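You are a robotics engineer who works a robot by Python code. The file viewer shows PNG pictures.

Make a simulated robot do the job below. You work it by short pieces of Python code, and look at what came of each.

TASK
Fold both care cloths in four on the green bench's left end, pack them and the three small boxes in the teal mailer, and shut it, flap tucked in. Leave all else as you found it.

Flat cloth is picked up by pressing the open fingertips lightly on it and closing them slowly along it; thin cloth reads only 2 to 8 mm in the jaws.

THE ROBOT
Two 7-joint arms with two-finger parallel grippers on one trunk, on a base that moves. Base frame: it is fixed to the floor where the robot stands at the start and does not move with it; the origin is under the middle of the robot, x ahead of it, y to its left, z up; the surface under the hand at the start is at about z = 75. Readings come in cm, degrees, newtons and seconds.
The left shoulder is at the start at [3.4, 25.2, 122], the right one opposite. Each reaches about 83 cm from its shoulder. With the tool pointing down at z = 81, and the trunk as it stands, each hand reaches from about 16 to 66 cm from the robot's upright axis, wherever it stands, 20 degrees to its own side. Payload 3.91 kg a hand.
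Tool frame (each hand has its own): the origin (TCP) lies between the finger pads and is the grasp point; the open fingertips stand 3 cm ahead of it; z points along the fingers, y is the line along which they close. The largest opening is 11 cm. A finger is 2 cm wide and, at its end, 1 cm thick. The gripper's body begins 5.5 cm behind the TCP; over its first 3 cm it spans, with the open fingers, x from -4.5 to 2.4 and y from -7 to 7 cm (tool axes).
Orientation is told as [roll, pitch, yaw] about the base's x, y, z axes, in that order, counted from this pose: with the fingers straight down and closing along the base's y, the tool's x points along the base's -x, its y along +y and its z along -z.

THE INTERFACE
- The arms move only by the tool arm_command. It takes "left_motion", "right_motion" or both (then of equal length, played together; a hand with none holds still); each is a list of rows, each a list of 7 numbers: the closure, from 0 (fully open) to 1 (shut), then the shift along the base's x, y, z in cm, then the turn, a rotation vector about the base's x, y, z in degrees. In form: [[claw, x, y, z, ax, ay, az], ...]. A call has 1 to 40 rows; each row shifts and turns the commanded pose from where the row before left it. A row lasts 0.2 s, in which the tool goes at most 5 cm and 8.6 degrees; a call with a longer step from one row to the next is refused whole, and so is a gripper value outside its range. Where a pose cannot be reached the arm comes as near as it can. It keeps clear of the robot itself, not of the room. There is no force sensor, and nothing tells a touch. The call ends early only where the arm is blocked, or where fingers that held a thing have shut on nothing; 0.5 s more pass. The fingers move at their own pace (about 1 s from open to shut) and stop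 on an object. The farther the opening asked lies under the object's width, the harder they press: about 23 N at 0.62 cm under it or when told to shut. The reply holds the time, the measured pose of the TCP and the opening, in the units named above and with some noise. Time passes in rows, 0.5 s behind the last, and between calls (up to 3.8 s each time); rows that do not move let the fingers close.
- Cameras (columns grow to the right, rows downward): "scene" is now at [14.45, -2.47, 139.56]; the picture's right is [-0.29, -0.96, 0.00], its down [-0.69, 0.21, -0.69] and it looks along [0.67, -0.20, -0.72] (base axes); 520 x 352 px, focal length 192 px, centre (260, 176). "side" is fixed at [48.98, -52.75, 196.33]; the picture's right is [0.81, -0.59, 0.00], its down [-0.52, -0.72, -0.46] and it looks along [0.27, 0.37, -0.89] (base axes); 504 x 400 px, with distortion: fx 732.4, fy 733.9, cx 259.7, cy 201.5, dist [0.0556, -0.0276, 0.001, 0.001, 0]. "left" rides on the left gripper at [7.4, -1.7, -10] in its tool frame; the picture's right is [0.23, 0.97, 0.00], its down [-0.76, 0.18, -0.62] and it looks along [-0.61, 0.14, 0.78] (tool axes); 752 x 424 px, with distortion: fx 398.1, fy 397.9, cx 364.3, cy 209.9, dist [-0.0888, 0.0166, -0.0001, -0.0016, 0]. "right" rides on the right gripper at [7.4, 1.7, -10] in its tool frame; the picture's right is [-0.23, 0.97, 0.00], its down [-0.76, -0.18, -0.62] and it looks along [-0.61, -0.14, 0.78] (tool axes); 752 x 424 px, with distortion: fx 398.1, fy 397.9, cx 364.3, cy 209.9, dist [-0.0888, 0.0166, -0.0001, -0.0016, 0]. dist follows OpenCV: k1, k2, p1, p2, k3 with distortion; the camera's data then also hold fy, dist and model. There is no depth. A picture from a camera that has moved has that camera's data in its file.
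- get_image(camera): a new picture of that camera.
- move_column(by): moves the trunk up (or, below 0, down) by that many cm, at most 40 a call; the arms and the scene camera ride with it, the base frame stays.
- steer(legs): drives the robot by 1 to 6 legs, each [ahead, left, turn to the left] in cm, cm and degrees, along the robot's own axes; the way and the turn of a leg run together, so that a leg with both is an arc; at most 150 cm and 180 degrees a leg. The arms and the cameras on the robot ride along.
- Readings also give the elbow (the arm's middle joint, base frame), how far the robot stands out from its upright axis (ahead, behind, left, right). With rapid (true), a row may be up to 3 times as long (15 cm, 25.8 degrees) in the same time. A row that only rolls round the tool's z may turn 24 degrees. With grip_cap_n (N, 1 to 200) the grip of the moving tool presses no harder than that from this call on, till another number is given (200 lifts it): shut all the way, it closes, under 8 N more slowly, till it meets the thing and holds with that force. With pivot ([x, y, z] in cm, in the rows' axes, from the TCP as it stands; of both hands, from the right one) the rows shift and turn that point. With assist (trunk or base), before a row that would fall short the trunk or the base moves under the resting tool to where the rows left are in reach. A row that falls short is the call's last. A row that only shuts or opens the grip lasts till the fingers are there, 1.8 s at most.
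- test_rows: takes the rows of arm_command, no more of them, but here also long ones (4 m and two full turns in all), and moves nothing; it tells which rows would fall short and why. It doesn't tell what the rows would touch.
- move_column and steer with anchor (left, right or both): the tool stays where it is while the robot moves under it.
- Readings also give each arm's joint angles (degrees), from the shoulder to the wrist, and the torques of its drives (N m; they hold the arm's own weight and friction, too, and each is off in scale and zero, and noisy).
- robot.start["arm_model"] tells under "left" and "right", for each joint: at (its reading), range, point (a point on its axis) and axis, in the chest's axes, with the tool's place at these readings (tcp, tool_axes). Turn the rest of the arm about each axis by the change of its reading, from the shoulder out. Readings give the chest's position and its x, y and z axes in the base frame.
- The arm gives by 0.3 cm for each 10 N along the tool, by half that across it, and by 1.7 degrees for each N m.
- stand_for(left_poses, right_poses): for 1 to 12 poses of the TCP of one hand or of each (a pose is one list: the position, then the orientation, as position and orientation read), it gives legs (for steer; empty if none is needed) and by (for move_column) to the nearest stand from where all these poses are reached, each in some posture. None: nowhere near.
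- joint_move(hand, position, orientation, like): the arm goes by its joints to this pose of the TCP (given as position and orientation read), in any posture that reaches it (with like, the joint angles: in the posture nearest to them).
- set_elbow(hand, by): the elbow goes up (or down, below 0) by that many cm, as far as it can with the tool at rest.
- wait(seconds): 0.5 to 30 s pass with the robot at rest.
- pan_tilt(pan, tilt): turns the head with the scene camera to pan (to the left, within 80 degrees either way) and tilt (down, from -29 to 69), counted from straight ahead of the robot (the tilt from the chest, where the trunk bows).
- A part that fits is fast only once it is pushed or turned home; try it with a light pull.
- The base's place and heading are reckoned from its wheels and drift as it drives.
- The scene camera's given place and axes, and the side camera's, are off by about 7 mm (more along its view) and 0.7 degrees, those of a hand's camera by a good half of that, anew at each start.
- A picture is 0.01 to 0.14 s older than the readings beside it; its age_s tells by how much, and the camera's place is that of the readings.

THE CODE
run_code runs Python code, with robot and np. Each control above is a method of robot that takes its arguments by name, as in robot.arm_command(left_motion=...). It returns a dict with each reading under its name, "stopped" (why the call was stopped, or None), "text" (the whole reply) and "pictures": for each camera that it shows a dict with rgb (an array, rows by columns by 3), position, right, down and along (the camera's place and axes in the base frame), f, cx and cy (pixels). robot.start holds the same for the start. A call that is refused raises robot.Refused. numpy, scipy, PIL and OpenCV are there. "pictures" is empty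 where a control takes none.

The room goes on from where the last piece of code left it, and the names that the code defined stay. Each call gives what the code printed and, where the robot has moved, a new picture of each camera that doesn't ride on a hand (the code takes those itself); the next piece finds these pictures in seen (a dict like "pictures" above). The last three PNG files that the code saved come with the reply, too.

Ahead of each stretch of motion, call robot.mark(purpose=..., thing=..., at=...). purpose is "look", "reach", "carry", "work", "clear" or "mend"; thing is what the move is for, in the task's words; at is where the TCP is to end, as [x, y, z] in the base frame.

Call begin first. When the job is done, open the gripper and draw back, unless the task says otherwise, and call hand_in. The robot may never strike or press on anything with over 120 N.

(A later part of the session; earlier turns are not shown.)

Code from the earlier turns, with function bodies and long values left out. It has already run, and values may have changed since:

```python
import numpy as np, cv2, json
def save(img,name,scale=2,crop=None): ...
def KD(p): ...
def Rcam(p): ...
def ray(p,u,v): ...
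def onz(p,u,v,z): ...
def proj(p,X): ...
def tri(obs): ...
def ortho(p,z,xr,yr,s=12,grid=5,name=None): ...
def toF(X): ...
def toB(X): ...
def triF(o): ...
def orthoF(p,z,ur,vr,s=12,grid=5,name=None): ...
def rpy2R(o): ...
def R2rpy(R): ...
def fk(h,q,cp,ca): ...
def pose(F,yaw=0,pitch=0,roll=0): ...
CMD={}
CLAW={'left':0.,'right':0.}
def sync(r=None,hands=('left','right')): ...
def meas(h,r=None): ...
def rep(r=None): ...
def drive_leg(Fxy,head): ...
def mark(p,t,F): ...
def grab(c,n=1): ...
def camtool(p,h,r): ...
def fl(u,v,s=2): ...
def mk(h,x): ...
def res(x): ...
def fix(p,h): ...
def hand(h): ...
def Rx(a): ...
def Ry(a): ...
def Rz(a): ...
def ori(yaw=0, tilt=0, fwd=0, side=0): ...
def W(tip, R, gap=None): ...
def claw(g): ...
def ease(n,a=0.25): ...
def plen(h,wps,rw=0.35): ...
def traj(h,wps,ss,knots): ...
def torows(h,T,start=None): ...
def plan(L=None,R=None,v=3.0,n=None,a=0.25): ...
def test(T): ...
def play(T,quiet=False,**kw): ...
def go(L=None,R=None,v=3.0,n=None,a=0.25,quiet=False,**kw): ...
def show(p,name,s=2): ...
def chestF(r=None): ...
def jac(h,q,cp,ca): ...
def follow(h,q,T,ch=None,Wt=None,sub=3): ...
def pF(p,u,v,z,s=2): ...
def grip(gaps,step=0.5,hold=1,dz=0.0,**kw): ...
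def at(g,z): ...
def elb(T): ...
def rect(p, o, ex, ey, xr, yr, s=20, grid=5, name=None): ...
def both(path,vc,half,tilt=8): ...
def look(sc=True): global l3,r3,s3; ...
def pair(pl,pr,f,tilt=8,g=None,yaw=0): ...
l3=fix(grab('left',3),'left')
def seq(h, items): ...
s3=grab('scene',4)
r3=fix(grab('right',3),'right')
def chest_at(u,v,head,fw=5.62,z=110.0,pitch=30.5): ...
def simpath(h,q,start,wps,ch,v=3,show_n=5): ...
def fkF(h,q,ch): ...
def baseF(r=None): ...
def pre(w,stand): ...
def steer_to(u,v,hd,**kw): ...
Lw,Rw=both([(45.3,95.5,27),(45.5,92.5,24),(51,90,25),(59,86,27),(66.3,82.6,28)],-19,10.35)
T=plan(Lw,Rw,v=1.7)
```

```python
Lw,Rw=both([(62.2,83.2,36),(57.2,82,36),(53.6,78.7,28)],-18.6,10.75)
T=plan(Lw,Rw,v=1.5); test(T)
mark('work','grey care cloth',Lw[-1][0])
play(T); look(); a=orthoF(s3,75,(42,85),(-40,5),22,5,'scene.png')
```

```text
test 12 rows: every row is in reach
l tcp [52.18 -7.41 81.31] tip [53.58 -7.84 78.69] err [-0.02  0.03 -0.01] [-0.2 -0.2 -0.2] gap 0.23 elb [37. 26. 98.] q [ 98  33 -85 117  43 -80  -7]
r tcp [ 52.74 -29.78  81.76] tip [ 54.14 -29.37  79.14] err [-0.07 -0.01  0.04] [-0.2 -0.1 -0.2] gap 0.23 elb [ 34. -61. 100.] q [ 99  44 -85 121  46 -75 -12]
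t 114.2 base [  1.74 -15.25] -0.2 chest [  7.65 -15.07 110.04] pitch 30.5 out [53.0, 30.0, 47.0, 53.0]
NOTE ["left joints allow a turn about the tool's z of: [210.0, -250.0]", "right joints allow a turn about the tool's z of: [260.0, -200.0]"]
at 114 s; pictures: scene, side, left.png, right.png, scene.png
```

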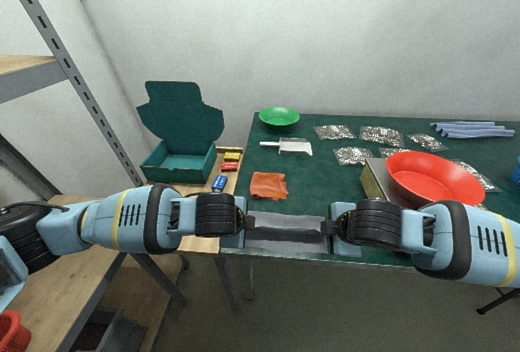

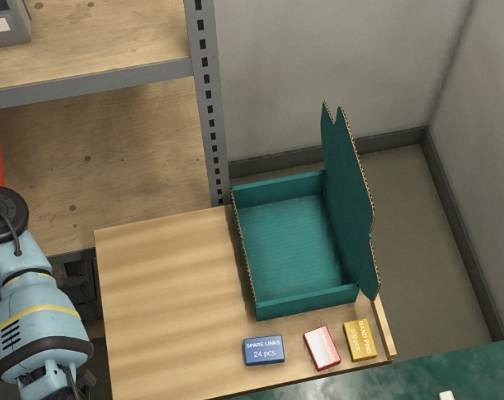

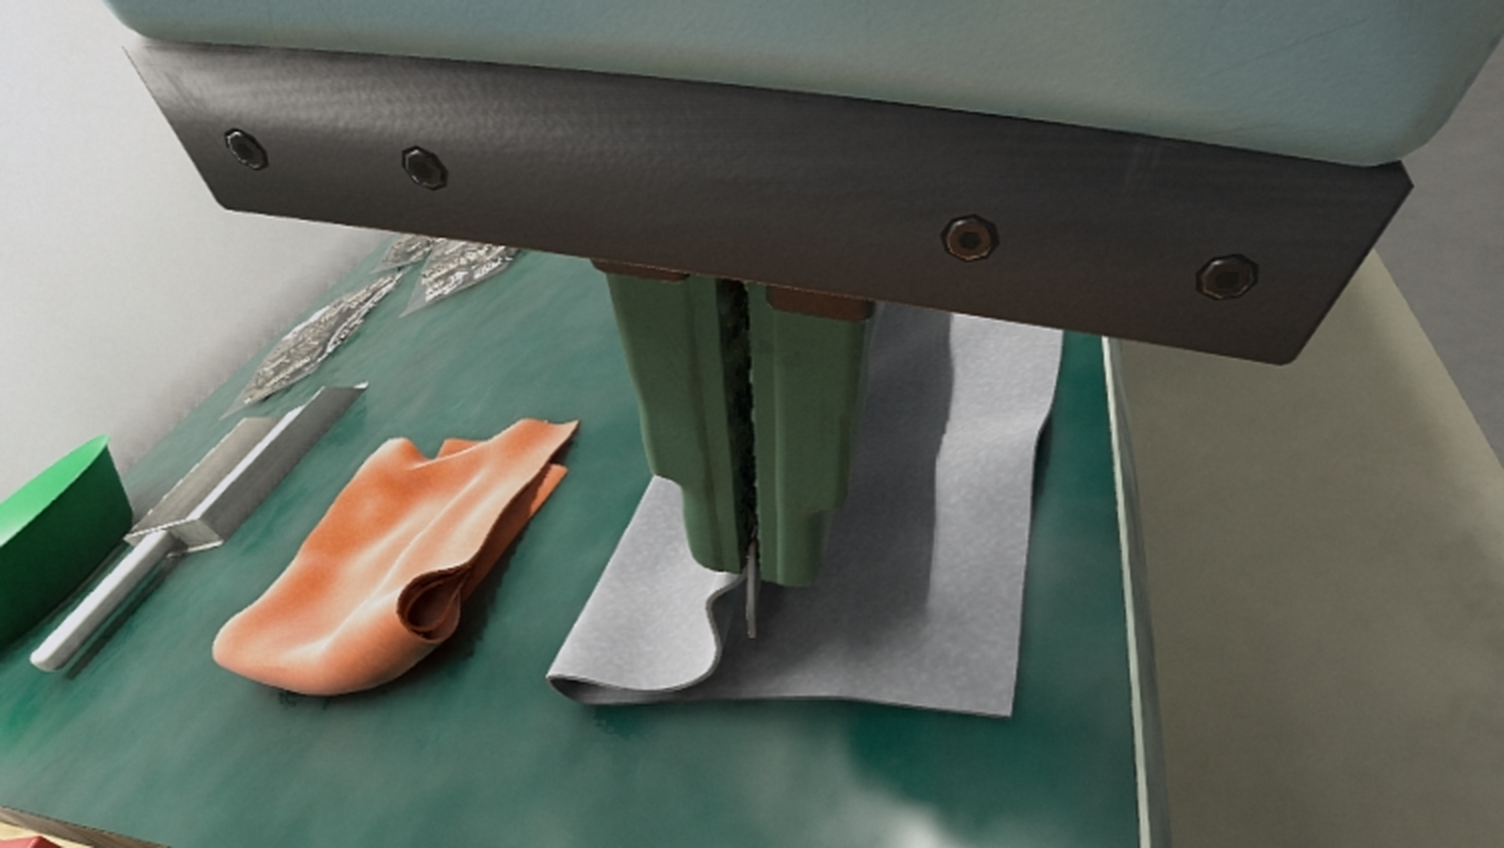

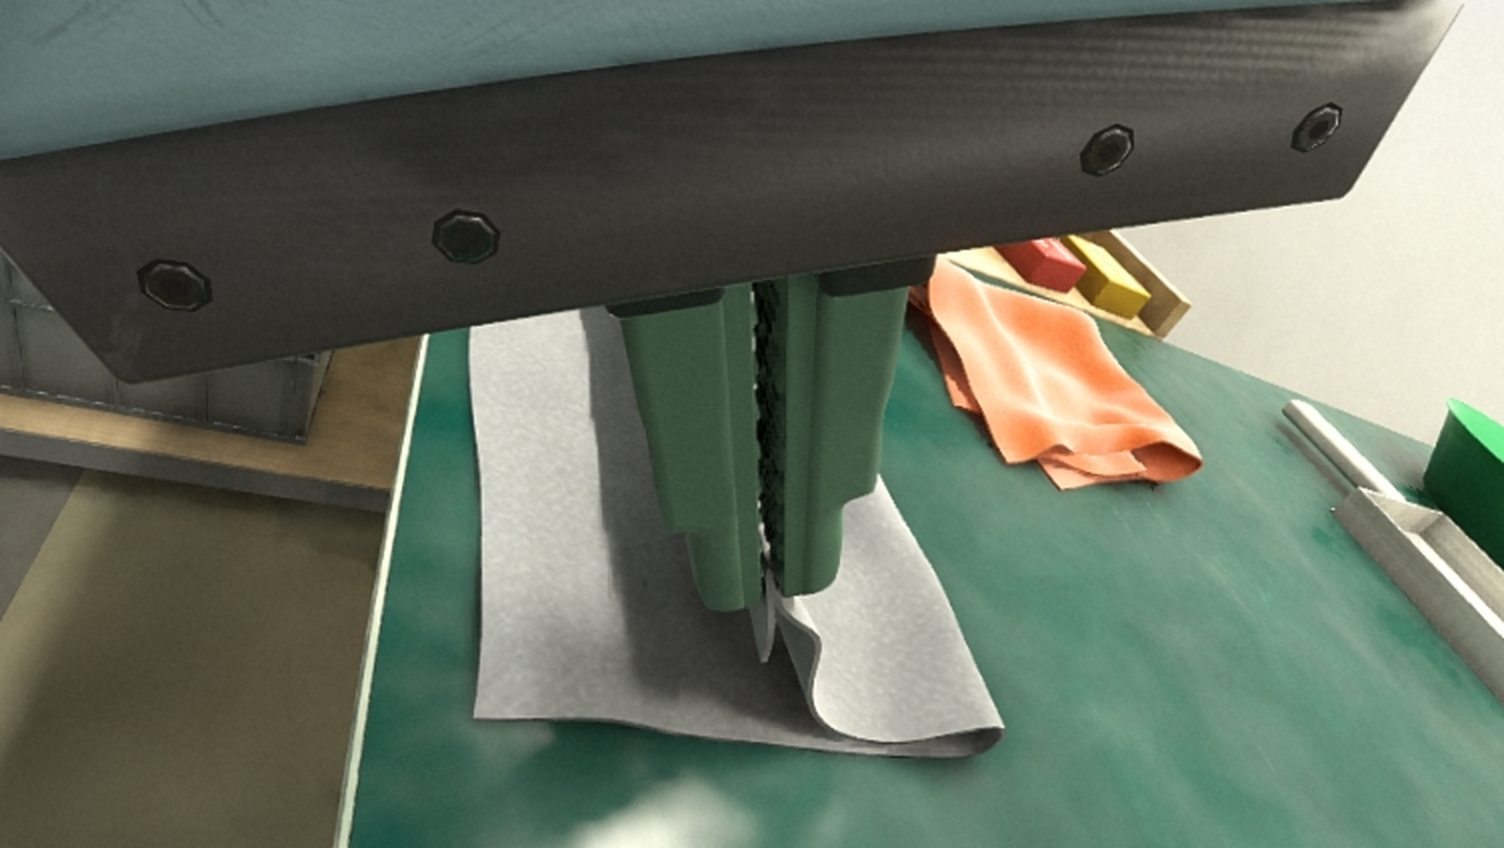

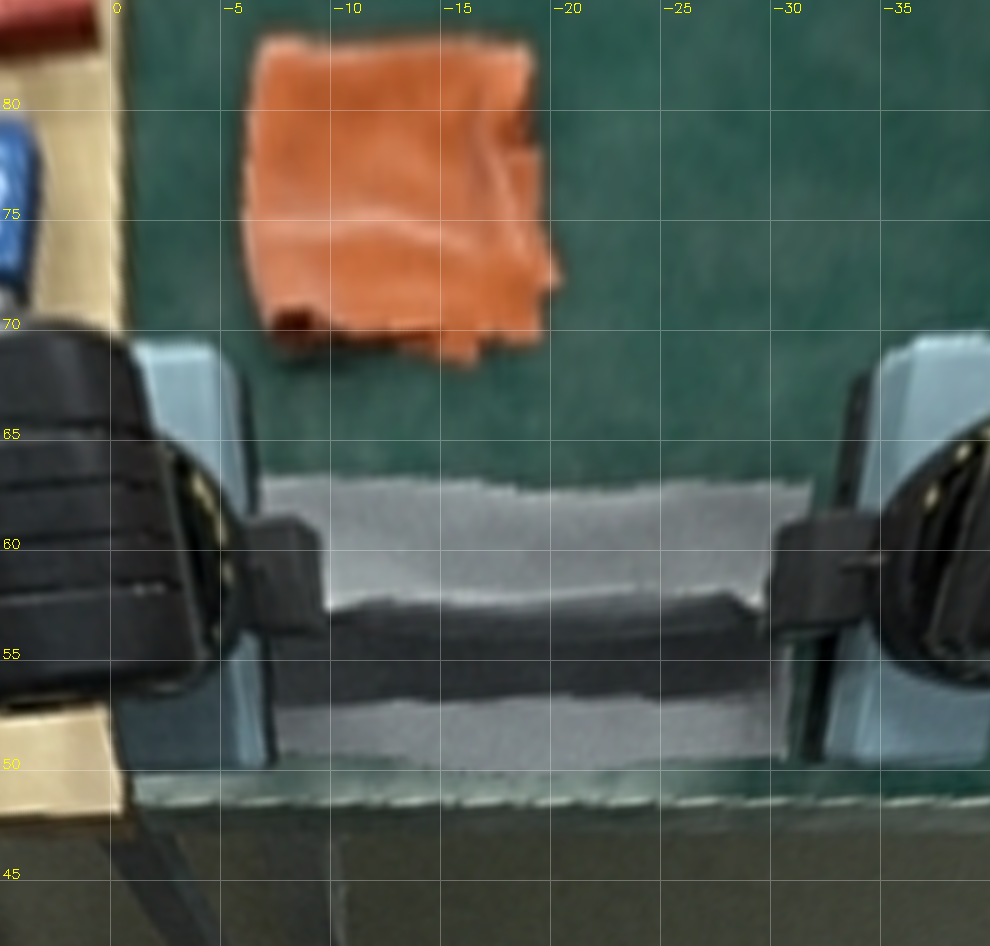

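```python
print('L corner',pF(l3,1012,716,74.95),'edge',pF(l3,800,699,75),'fold',pF(l3,548,680,75.6),pF(l3,590,705,75))
print('R corner',pF(r3,476,718,75.35),'edge',pF(r3,720,738,75.4),'fold',pF(r3,1003,730,76),pF(r3,950,757,75.4))
a=rect(l3,[0,-6.4,0],[1,0,0],[0,0,1],(47,65),(73,82),60,1,'o1.png')
a=rect(r3,[0,-30.9,0],[1,0,0],[0,0,1],(47,65),(73,82),60,1,'o2.png')
```

```text
L corner [49.82 -5.89 74.95] edge [54.3  -6.41 75.  ] fold [61.31 -6.81 75.6 ] [60.17 -6.43 75.  ]
R corner [ 50.01 -30.74  75.35] edge [ 54.69 -31.03  75.4 ] fold [ 61.72 -31.13  76.  ] [ 60.37 -31.47  75.4 ]
at 114 s; pictures: o1.png, o2.png
```

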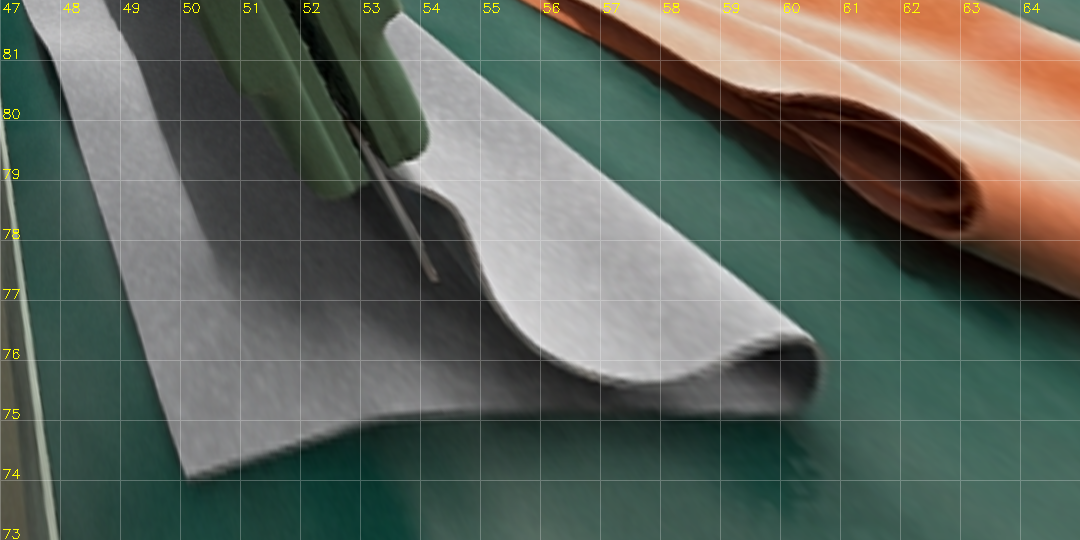

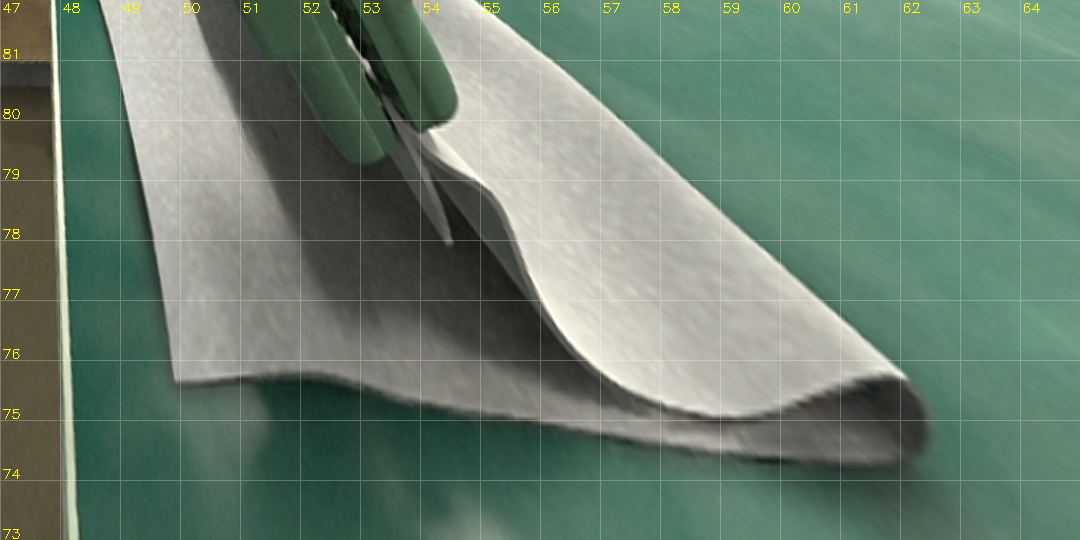

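```python
def pr(u,z,f,t,g=None): return W([u,-7.6,z],ori(-90,t,f),g),W([u+0.25,-29.2,z+0.5],ori(90,t,f),g)
ws=[pr(52.2,78,0,7),pr(51.8,77.2,-22,6),pr(52.5,75.9,-14,5),pr(52.5,74.82,0,4)]
T=plan([w[0] for w in ws],[w[1] for w in ws],v=2.2); test(T)
mark('work','grey care cloth',ws[-1][0][0])
play(T); look(); a=orthoF(s3,75,(42,85),(-40,5),22,5,'scene.png')
```

```text
test 15 rows: every row is in reach
l tcp [52.5  -7.43 78.09] tip [52.5  -7.66 75.1 ] err [-0.   -0.04  0.28] [-0.4  0.  -0. ] gap 0.23 elb [39. 22. 98.] q [ 99  25 -83  95  73 -86 -21]
r tcp [ 52.71 -29.36  78.69] tip [ 52.71 -29.15  75.7 ] err [-0.04  0.05  0.38] [-0.1 -0.1 -0. ] gap 0.23 elb [ 37. -57. 100.] q [102  35 -86 100  76 -83 -26]
t 117.6 base [  1.74 -15.25] -0.2 chest [  7.58 -15.07 110.04] pitch 30.4 out [56.0, 31.0, 43.0, 49.0]
NOTE ["left joints allow a turn about the tool's z of: [150.0, -210.0]", "right joints allow a turn about the tool's z of: [200.0, -140.0]"]
at 118 s; pictures: scene, side, left.png, right.png, scene.png
```

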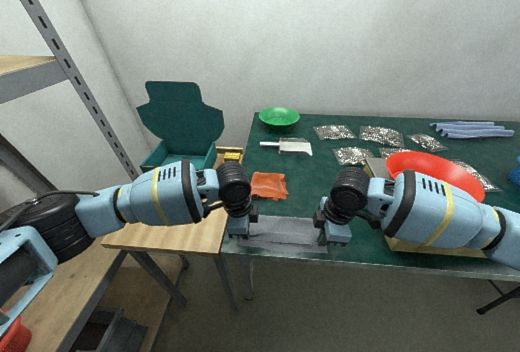

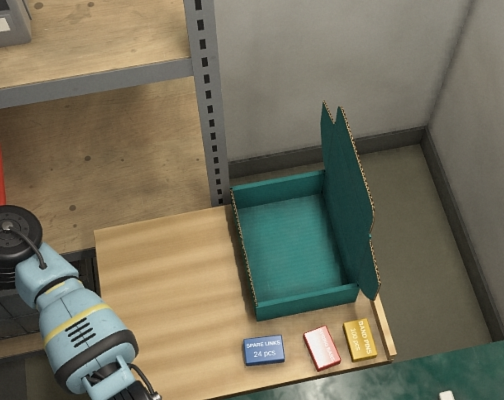

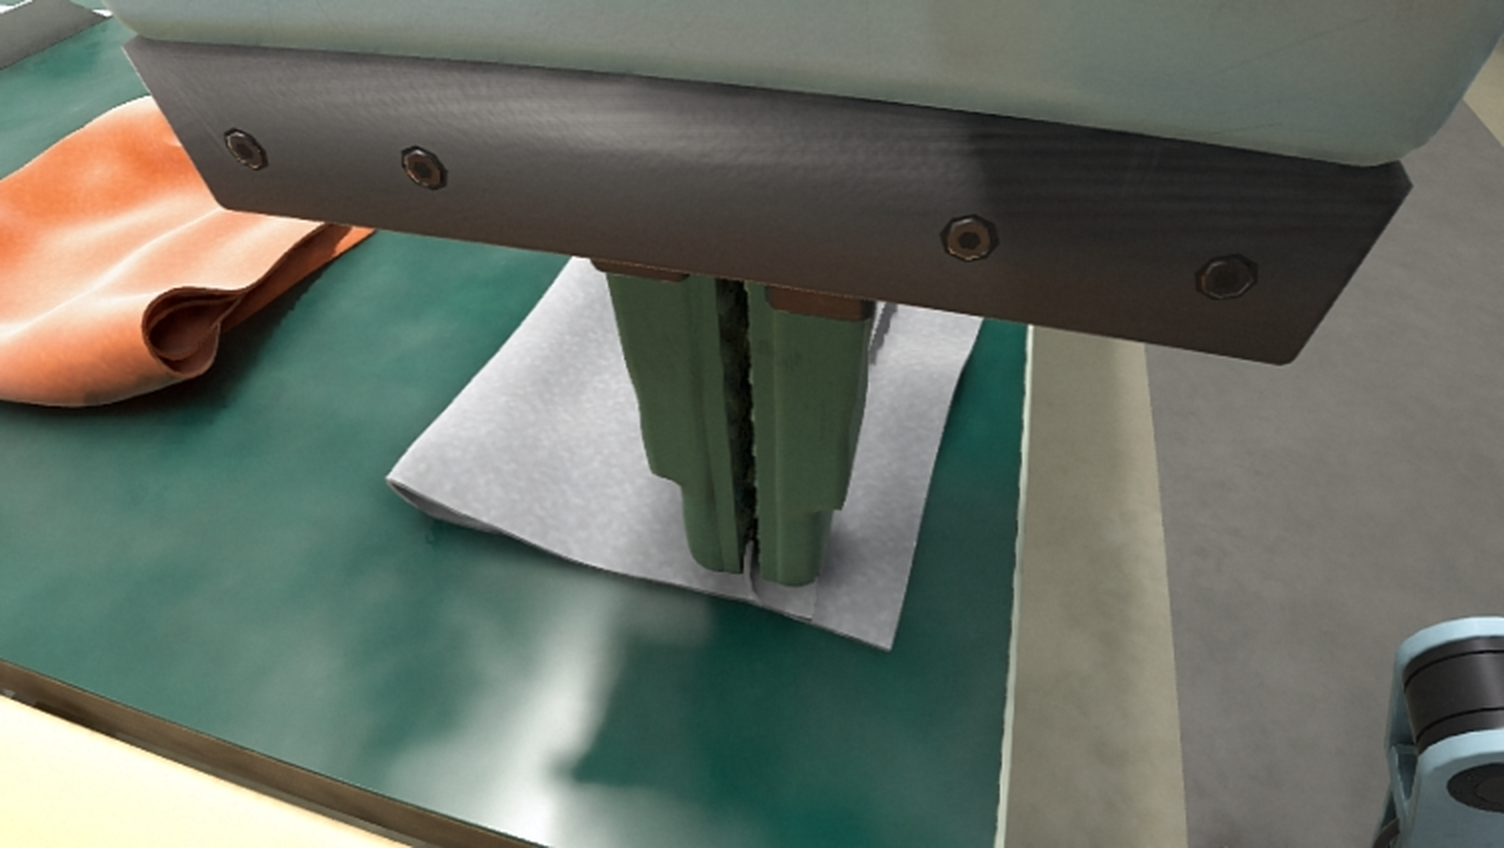

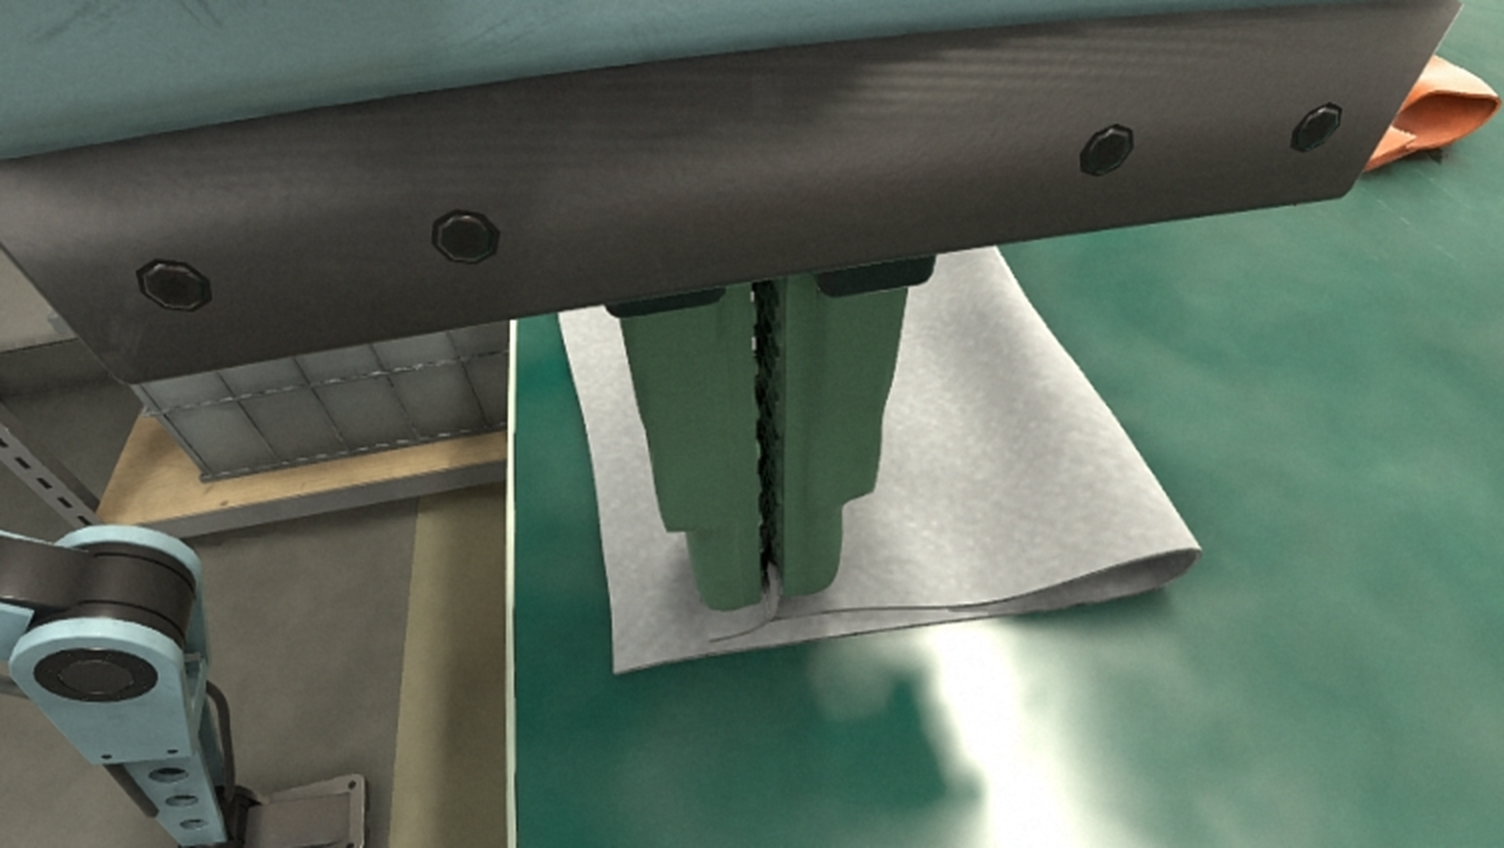

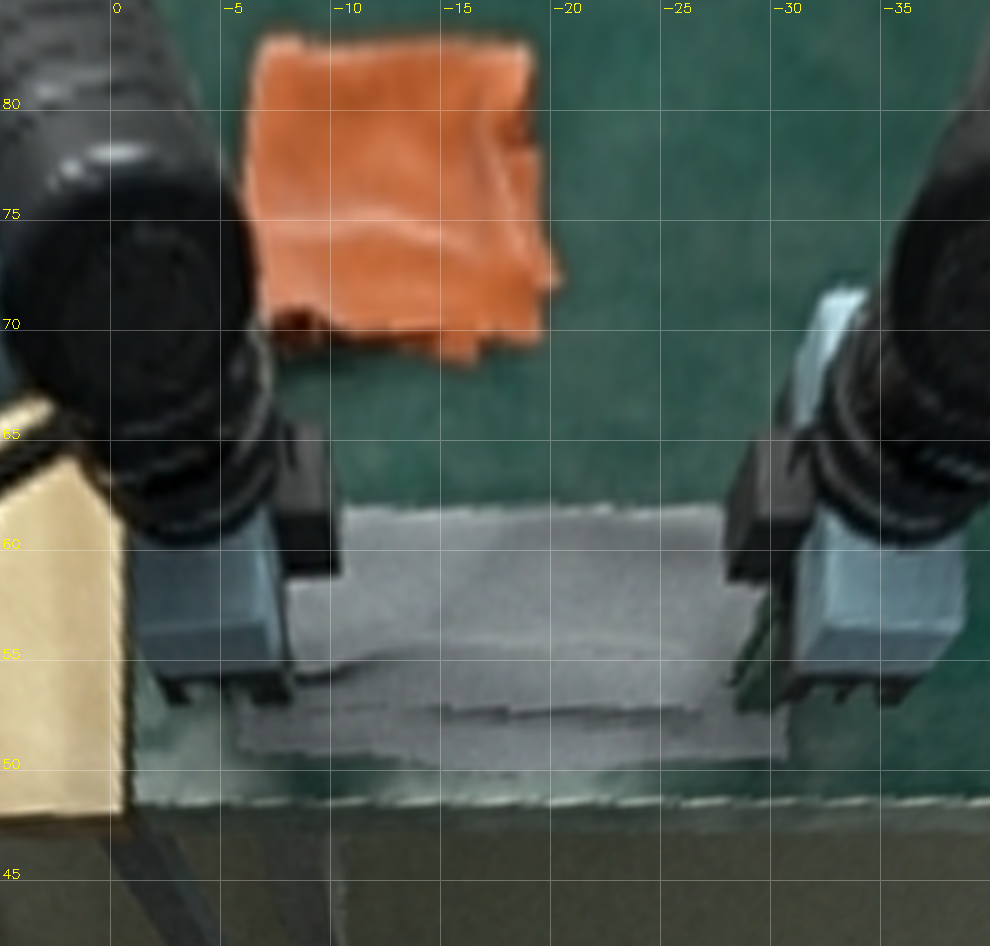

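```python
mark('work','grey care cloth',[52.1,-7.4,77.9])
LG,RG=ori(-90,4),ori(90,4)
T={'left':seq('left',[([52.05,-7.6,74.88],LG,2.7,5),([52.05,-7.6,74.88],LG,2.7,1)]),'right':seq('right',[([52.2,-29.2,75.45],RG,2.7,5),([52.2,-29.2,75.45],RG,2.7,1)])}
play(T); look(); a=orthoF(s3,75,(42,85),(-40,5),22,5,'scene.png')
```

```text
l tcp [52.15 -7.36 77.99] tip [52.16 -7.57 75.  ] err [0.1  0.03 0.12] [-0.1 -0.3  0. ] gap 2.65 elb [39. 22. 98.] q [ 99  26 -83  96  72 -86 -20]
r tcp [ 52.25 -29.39  78.57] tip [ 52.26 -29.19  75.58] err [0.05 0.02 0.13] [-0.2 -0.1  0.1] gap 2.71 elb [ 37. -57. 100.] q [102  36 -86 101  76 -83 -25]
t 118.9 base [  1.75 -15.25] -0.2 chest [  7.66 -15.08 110.02] pitch 30.5 out [56.0, 30.0, 43.0, 49.0]
NOTE ["left joints allow a turn about the tool's z of: [150.0, -210.0]", "right joints allow a turn about the tool's z of: [200.0, -150.0]"]
at 119 s; pictures: scene, side, left.png, right.png, scene.png
```

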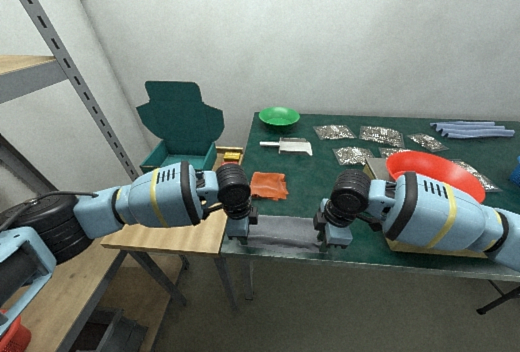

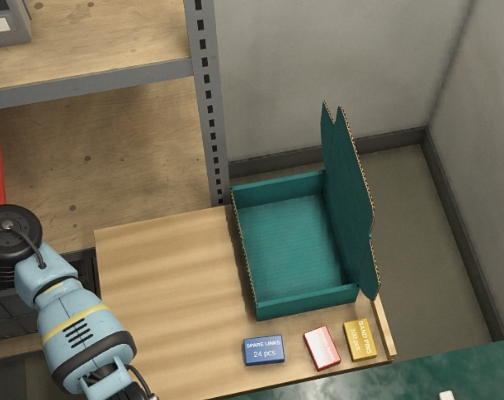

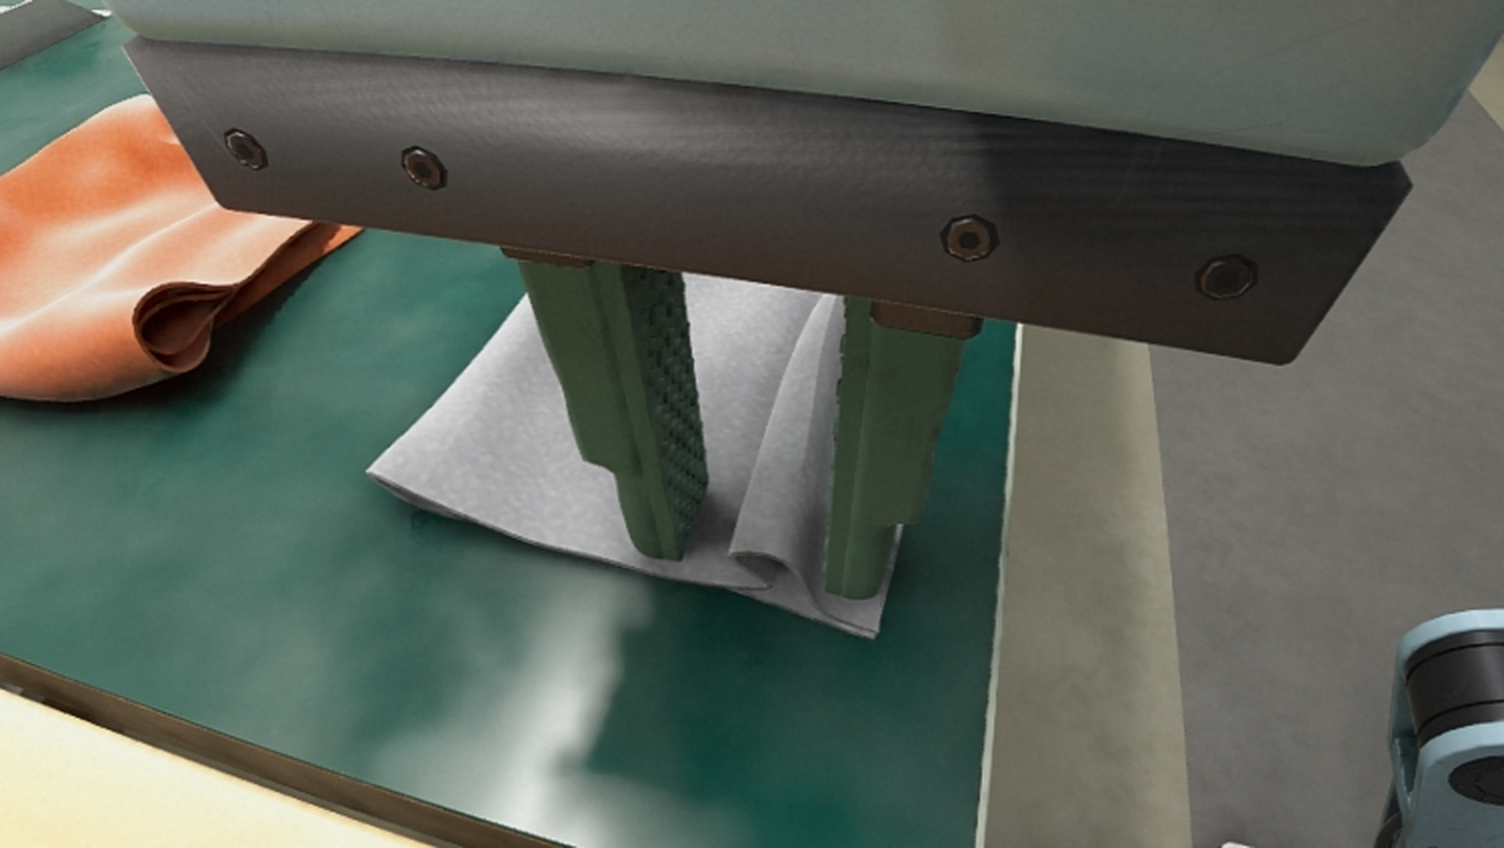

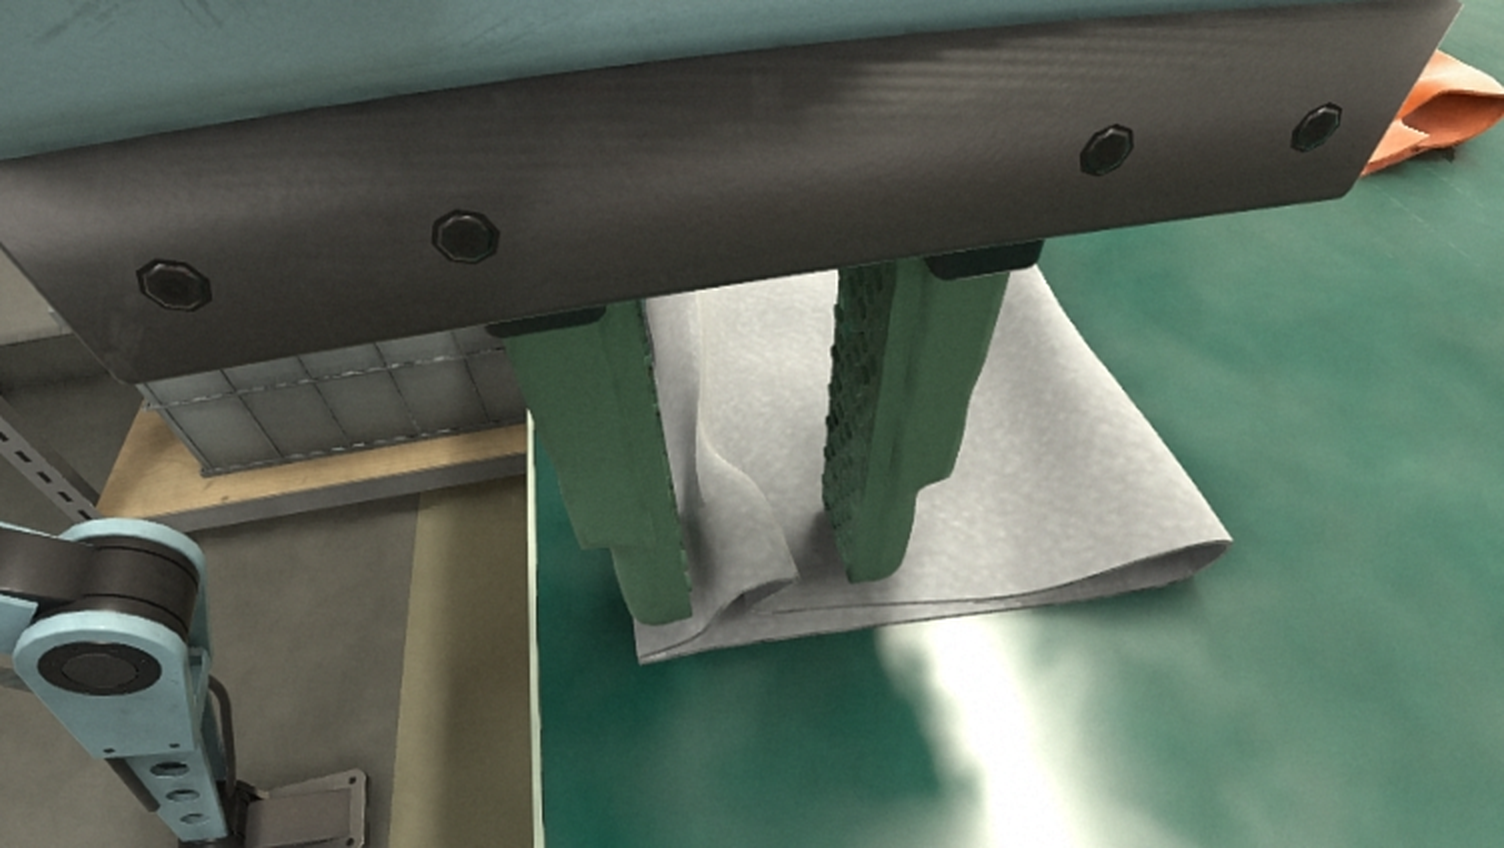

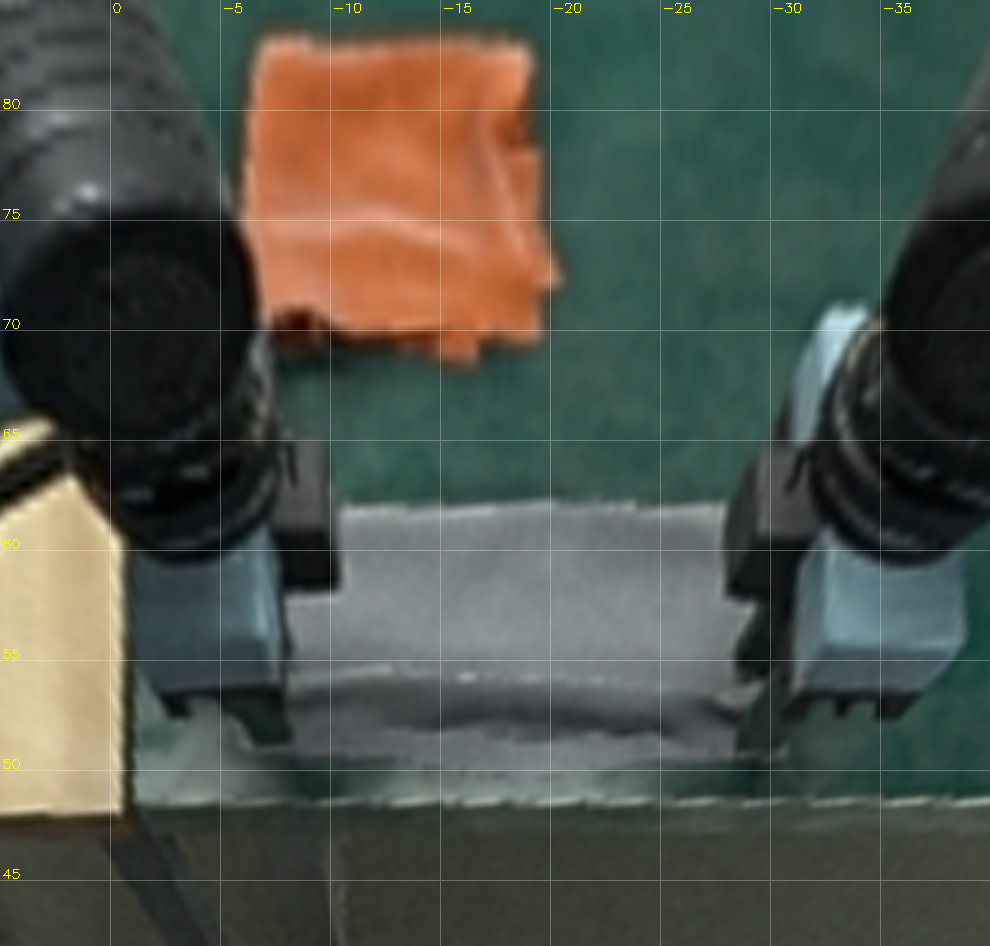

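```python
print(CMD,CLAW)
rep()
look(2)
```

```text
{'left': (array([52.05, -7.39, 77.87]), array([[-0.  ,  1.  ,  0.  ],
       [ 1.  ,  0.  , -0.07],
       [-0.07,  0.  , -1.  ]])), 'right': (array([ 52.2 , -29.41,  78.44]), array([[-0.  , -1.  ,  0.  ],
       [-1.  ,  0.  ,  0.07],
       [-0.07,  0.  , -1.  ]]))} {'left': 0.7545454545454545, 'right': 0.7545454545454545}
l tcp [52.15 -7.36 77.99] tip [52.16 -7.57 75.  ] err [0.1  0.03 0.12] [-0.1 -0.3  0. ] gap 2.65 elb [39. 22. 98.] q [ 99  26 -83  96  72 -86 -20]
r tcp [ 52.25 -29.39  78.57] tip [ 52.26 -29.19  75.58] err [0.05 0.02 0.13] [-0.2 -0.1  0.1] gap 2.71 elb [ 37. -57. 100.] q [102  36 -86 101  76 -83 -25]
t 118.9 base [  1.75 -15.25] -0.2 chest [  7.66 -15.08 110.02] pitch 30.5 out [56.0, 30.0, 43.0, 49.0]
at 119 s; pictures: left.png, right.png, scene.png
```

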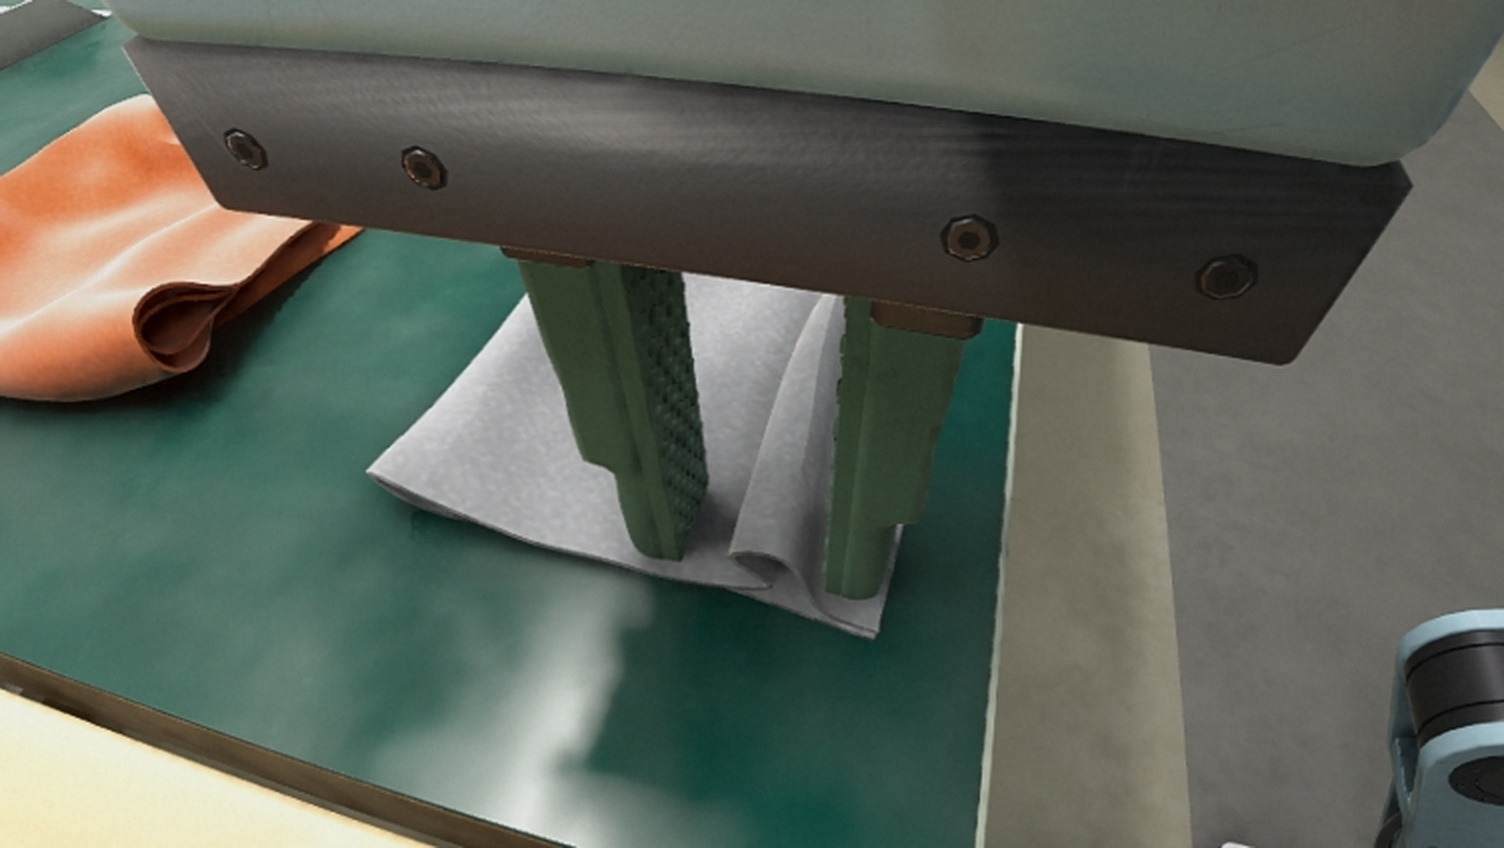

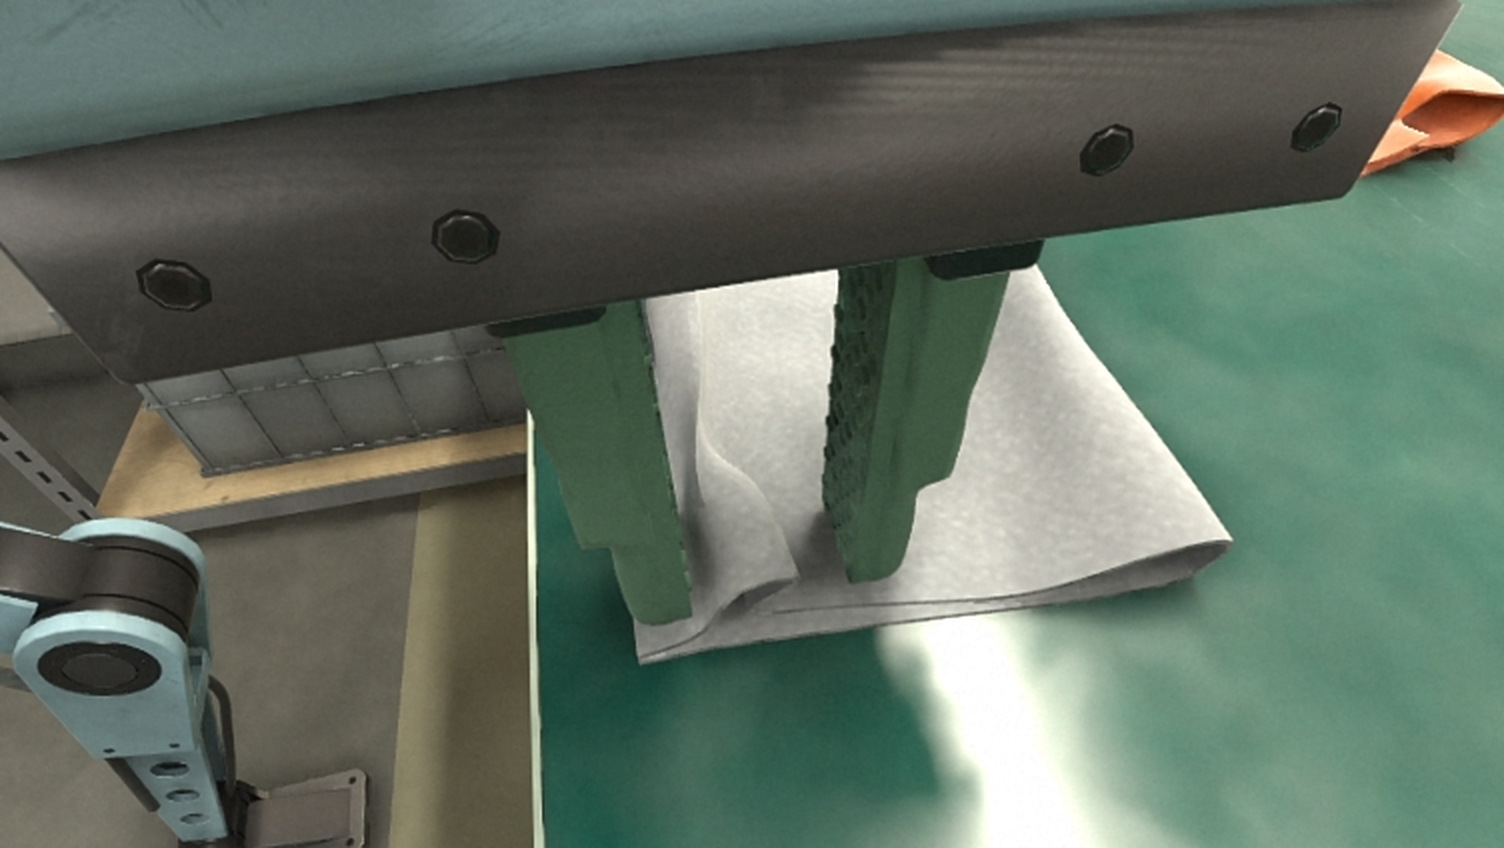

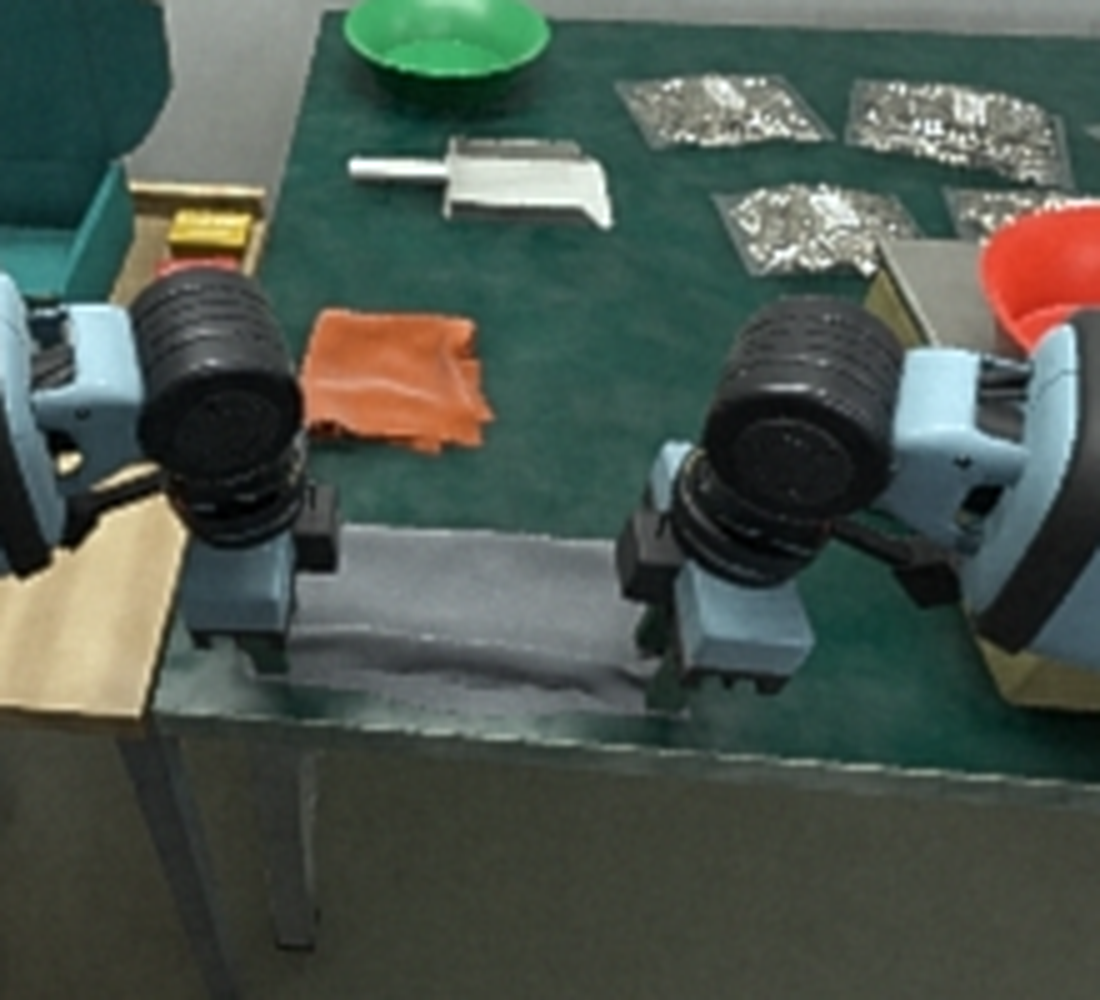

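```python
mark('work','grey care cloth',[53.0,-7.4,77.8])
T={'left':seq('left',[([53.0,-7.6,74.83],ori(-90,4),4.6,4)]),'right':seq('right',[([53.15,-29.2,75.40],ori(90,4),4.6,4)])}
play(T); look()
```

```text
l tcp [52.85 -7.34 77.97] tip [52.84 -7.56 74.98] err [-0.15  0.05  0.15] [-0.1  0.3 -0. ] gap 4.62 elb [39. 21. 98.] q [ 99  25 -83  94  73 -86 -22]
r tcp [ 53.05 -29.38  78.52] tip [ 53.05 -29.17  75.53] err [-0.1   0.02  0.13] [ 0.1 -0.  -0.2] gap 4.56 elb [ 37. -57. 100.] q [102  35 -85  99  76 -83 -26]
t 120.0 base [  1.74 -15.25] -0.2 chest [  7.6  -15.08 110.02] pitch 30.4 out [57.0, 31.0, 43.0, 48.0]
NOTE ["left joints allow a turn about the tool's z of: [150.0, -210.0]", "right joints allow a turn about the tool's z of: [200.0, -140.0]"]
at 120 s; pictures: scene, side, left.png, right.png, scene.png
```

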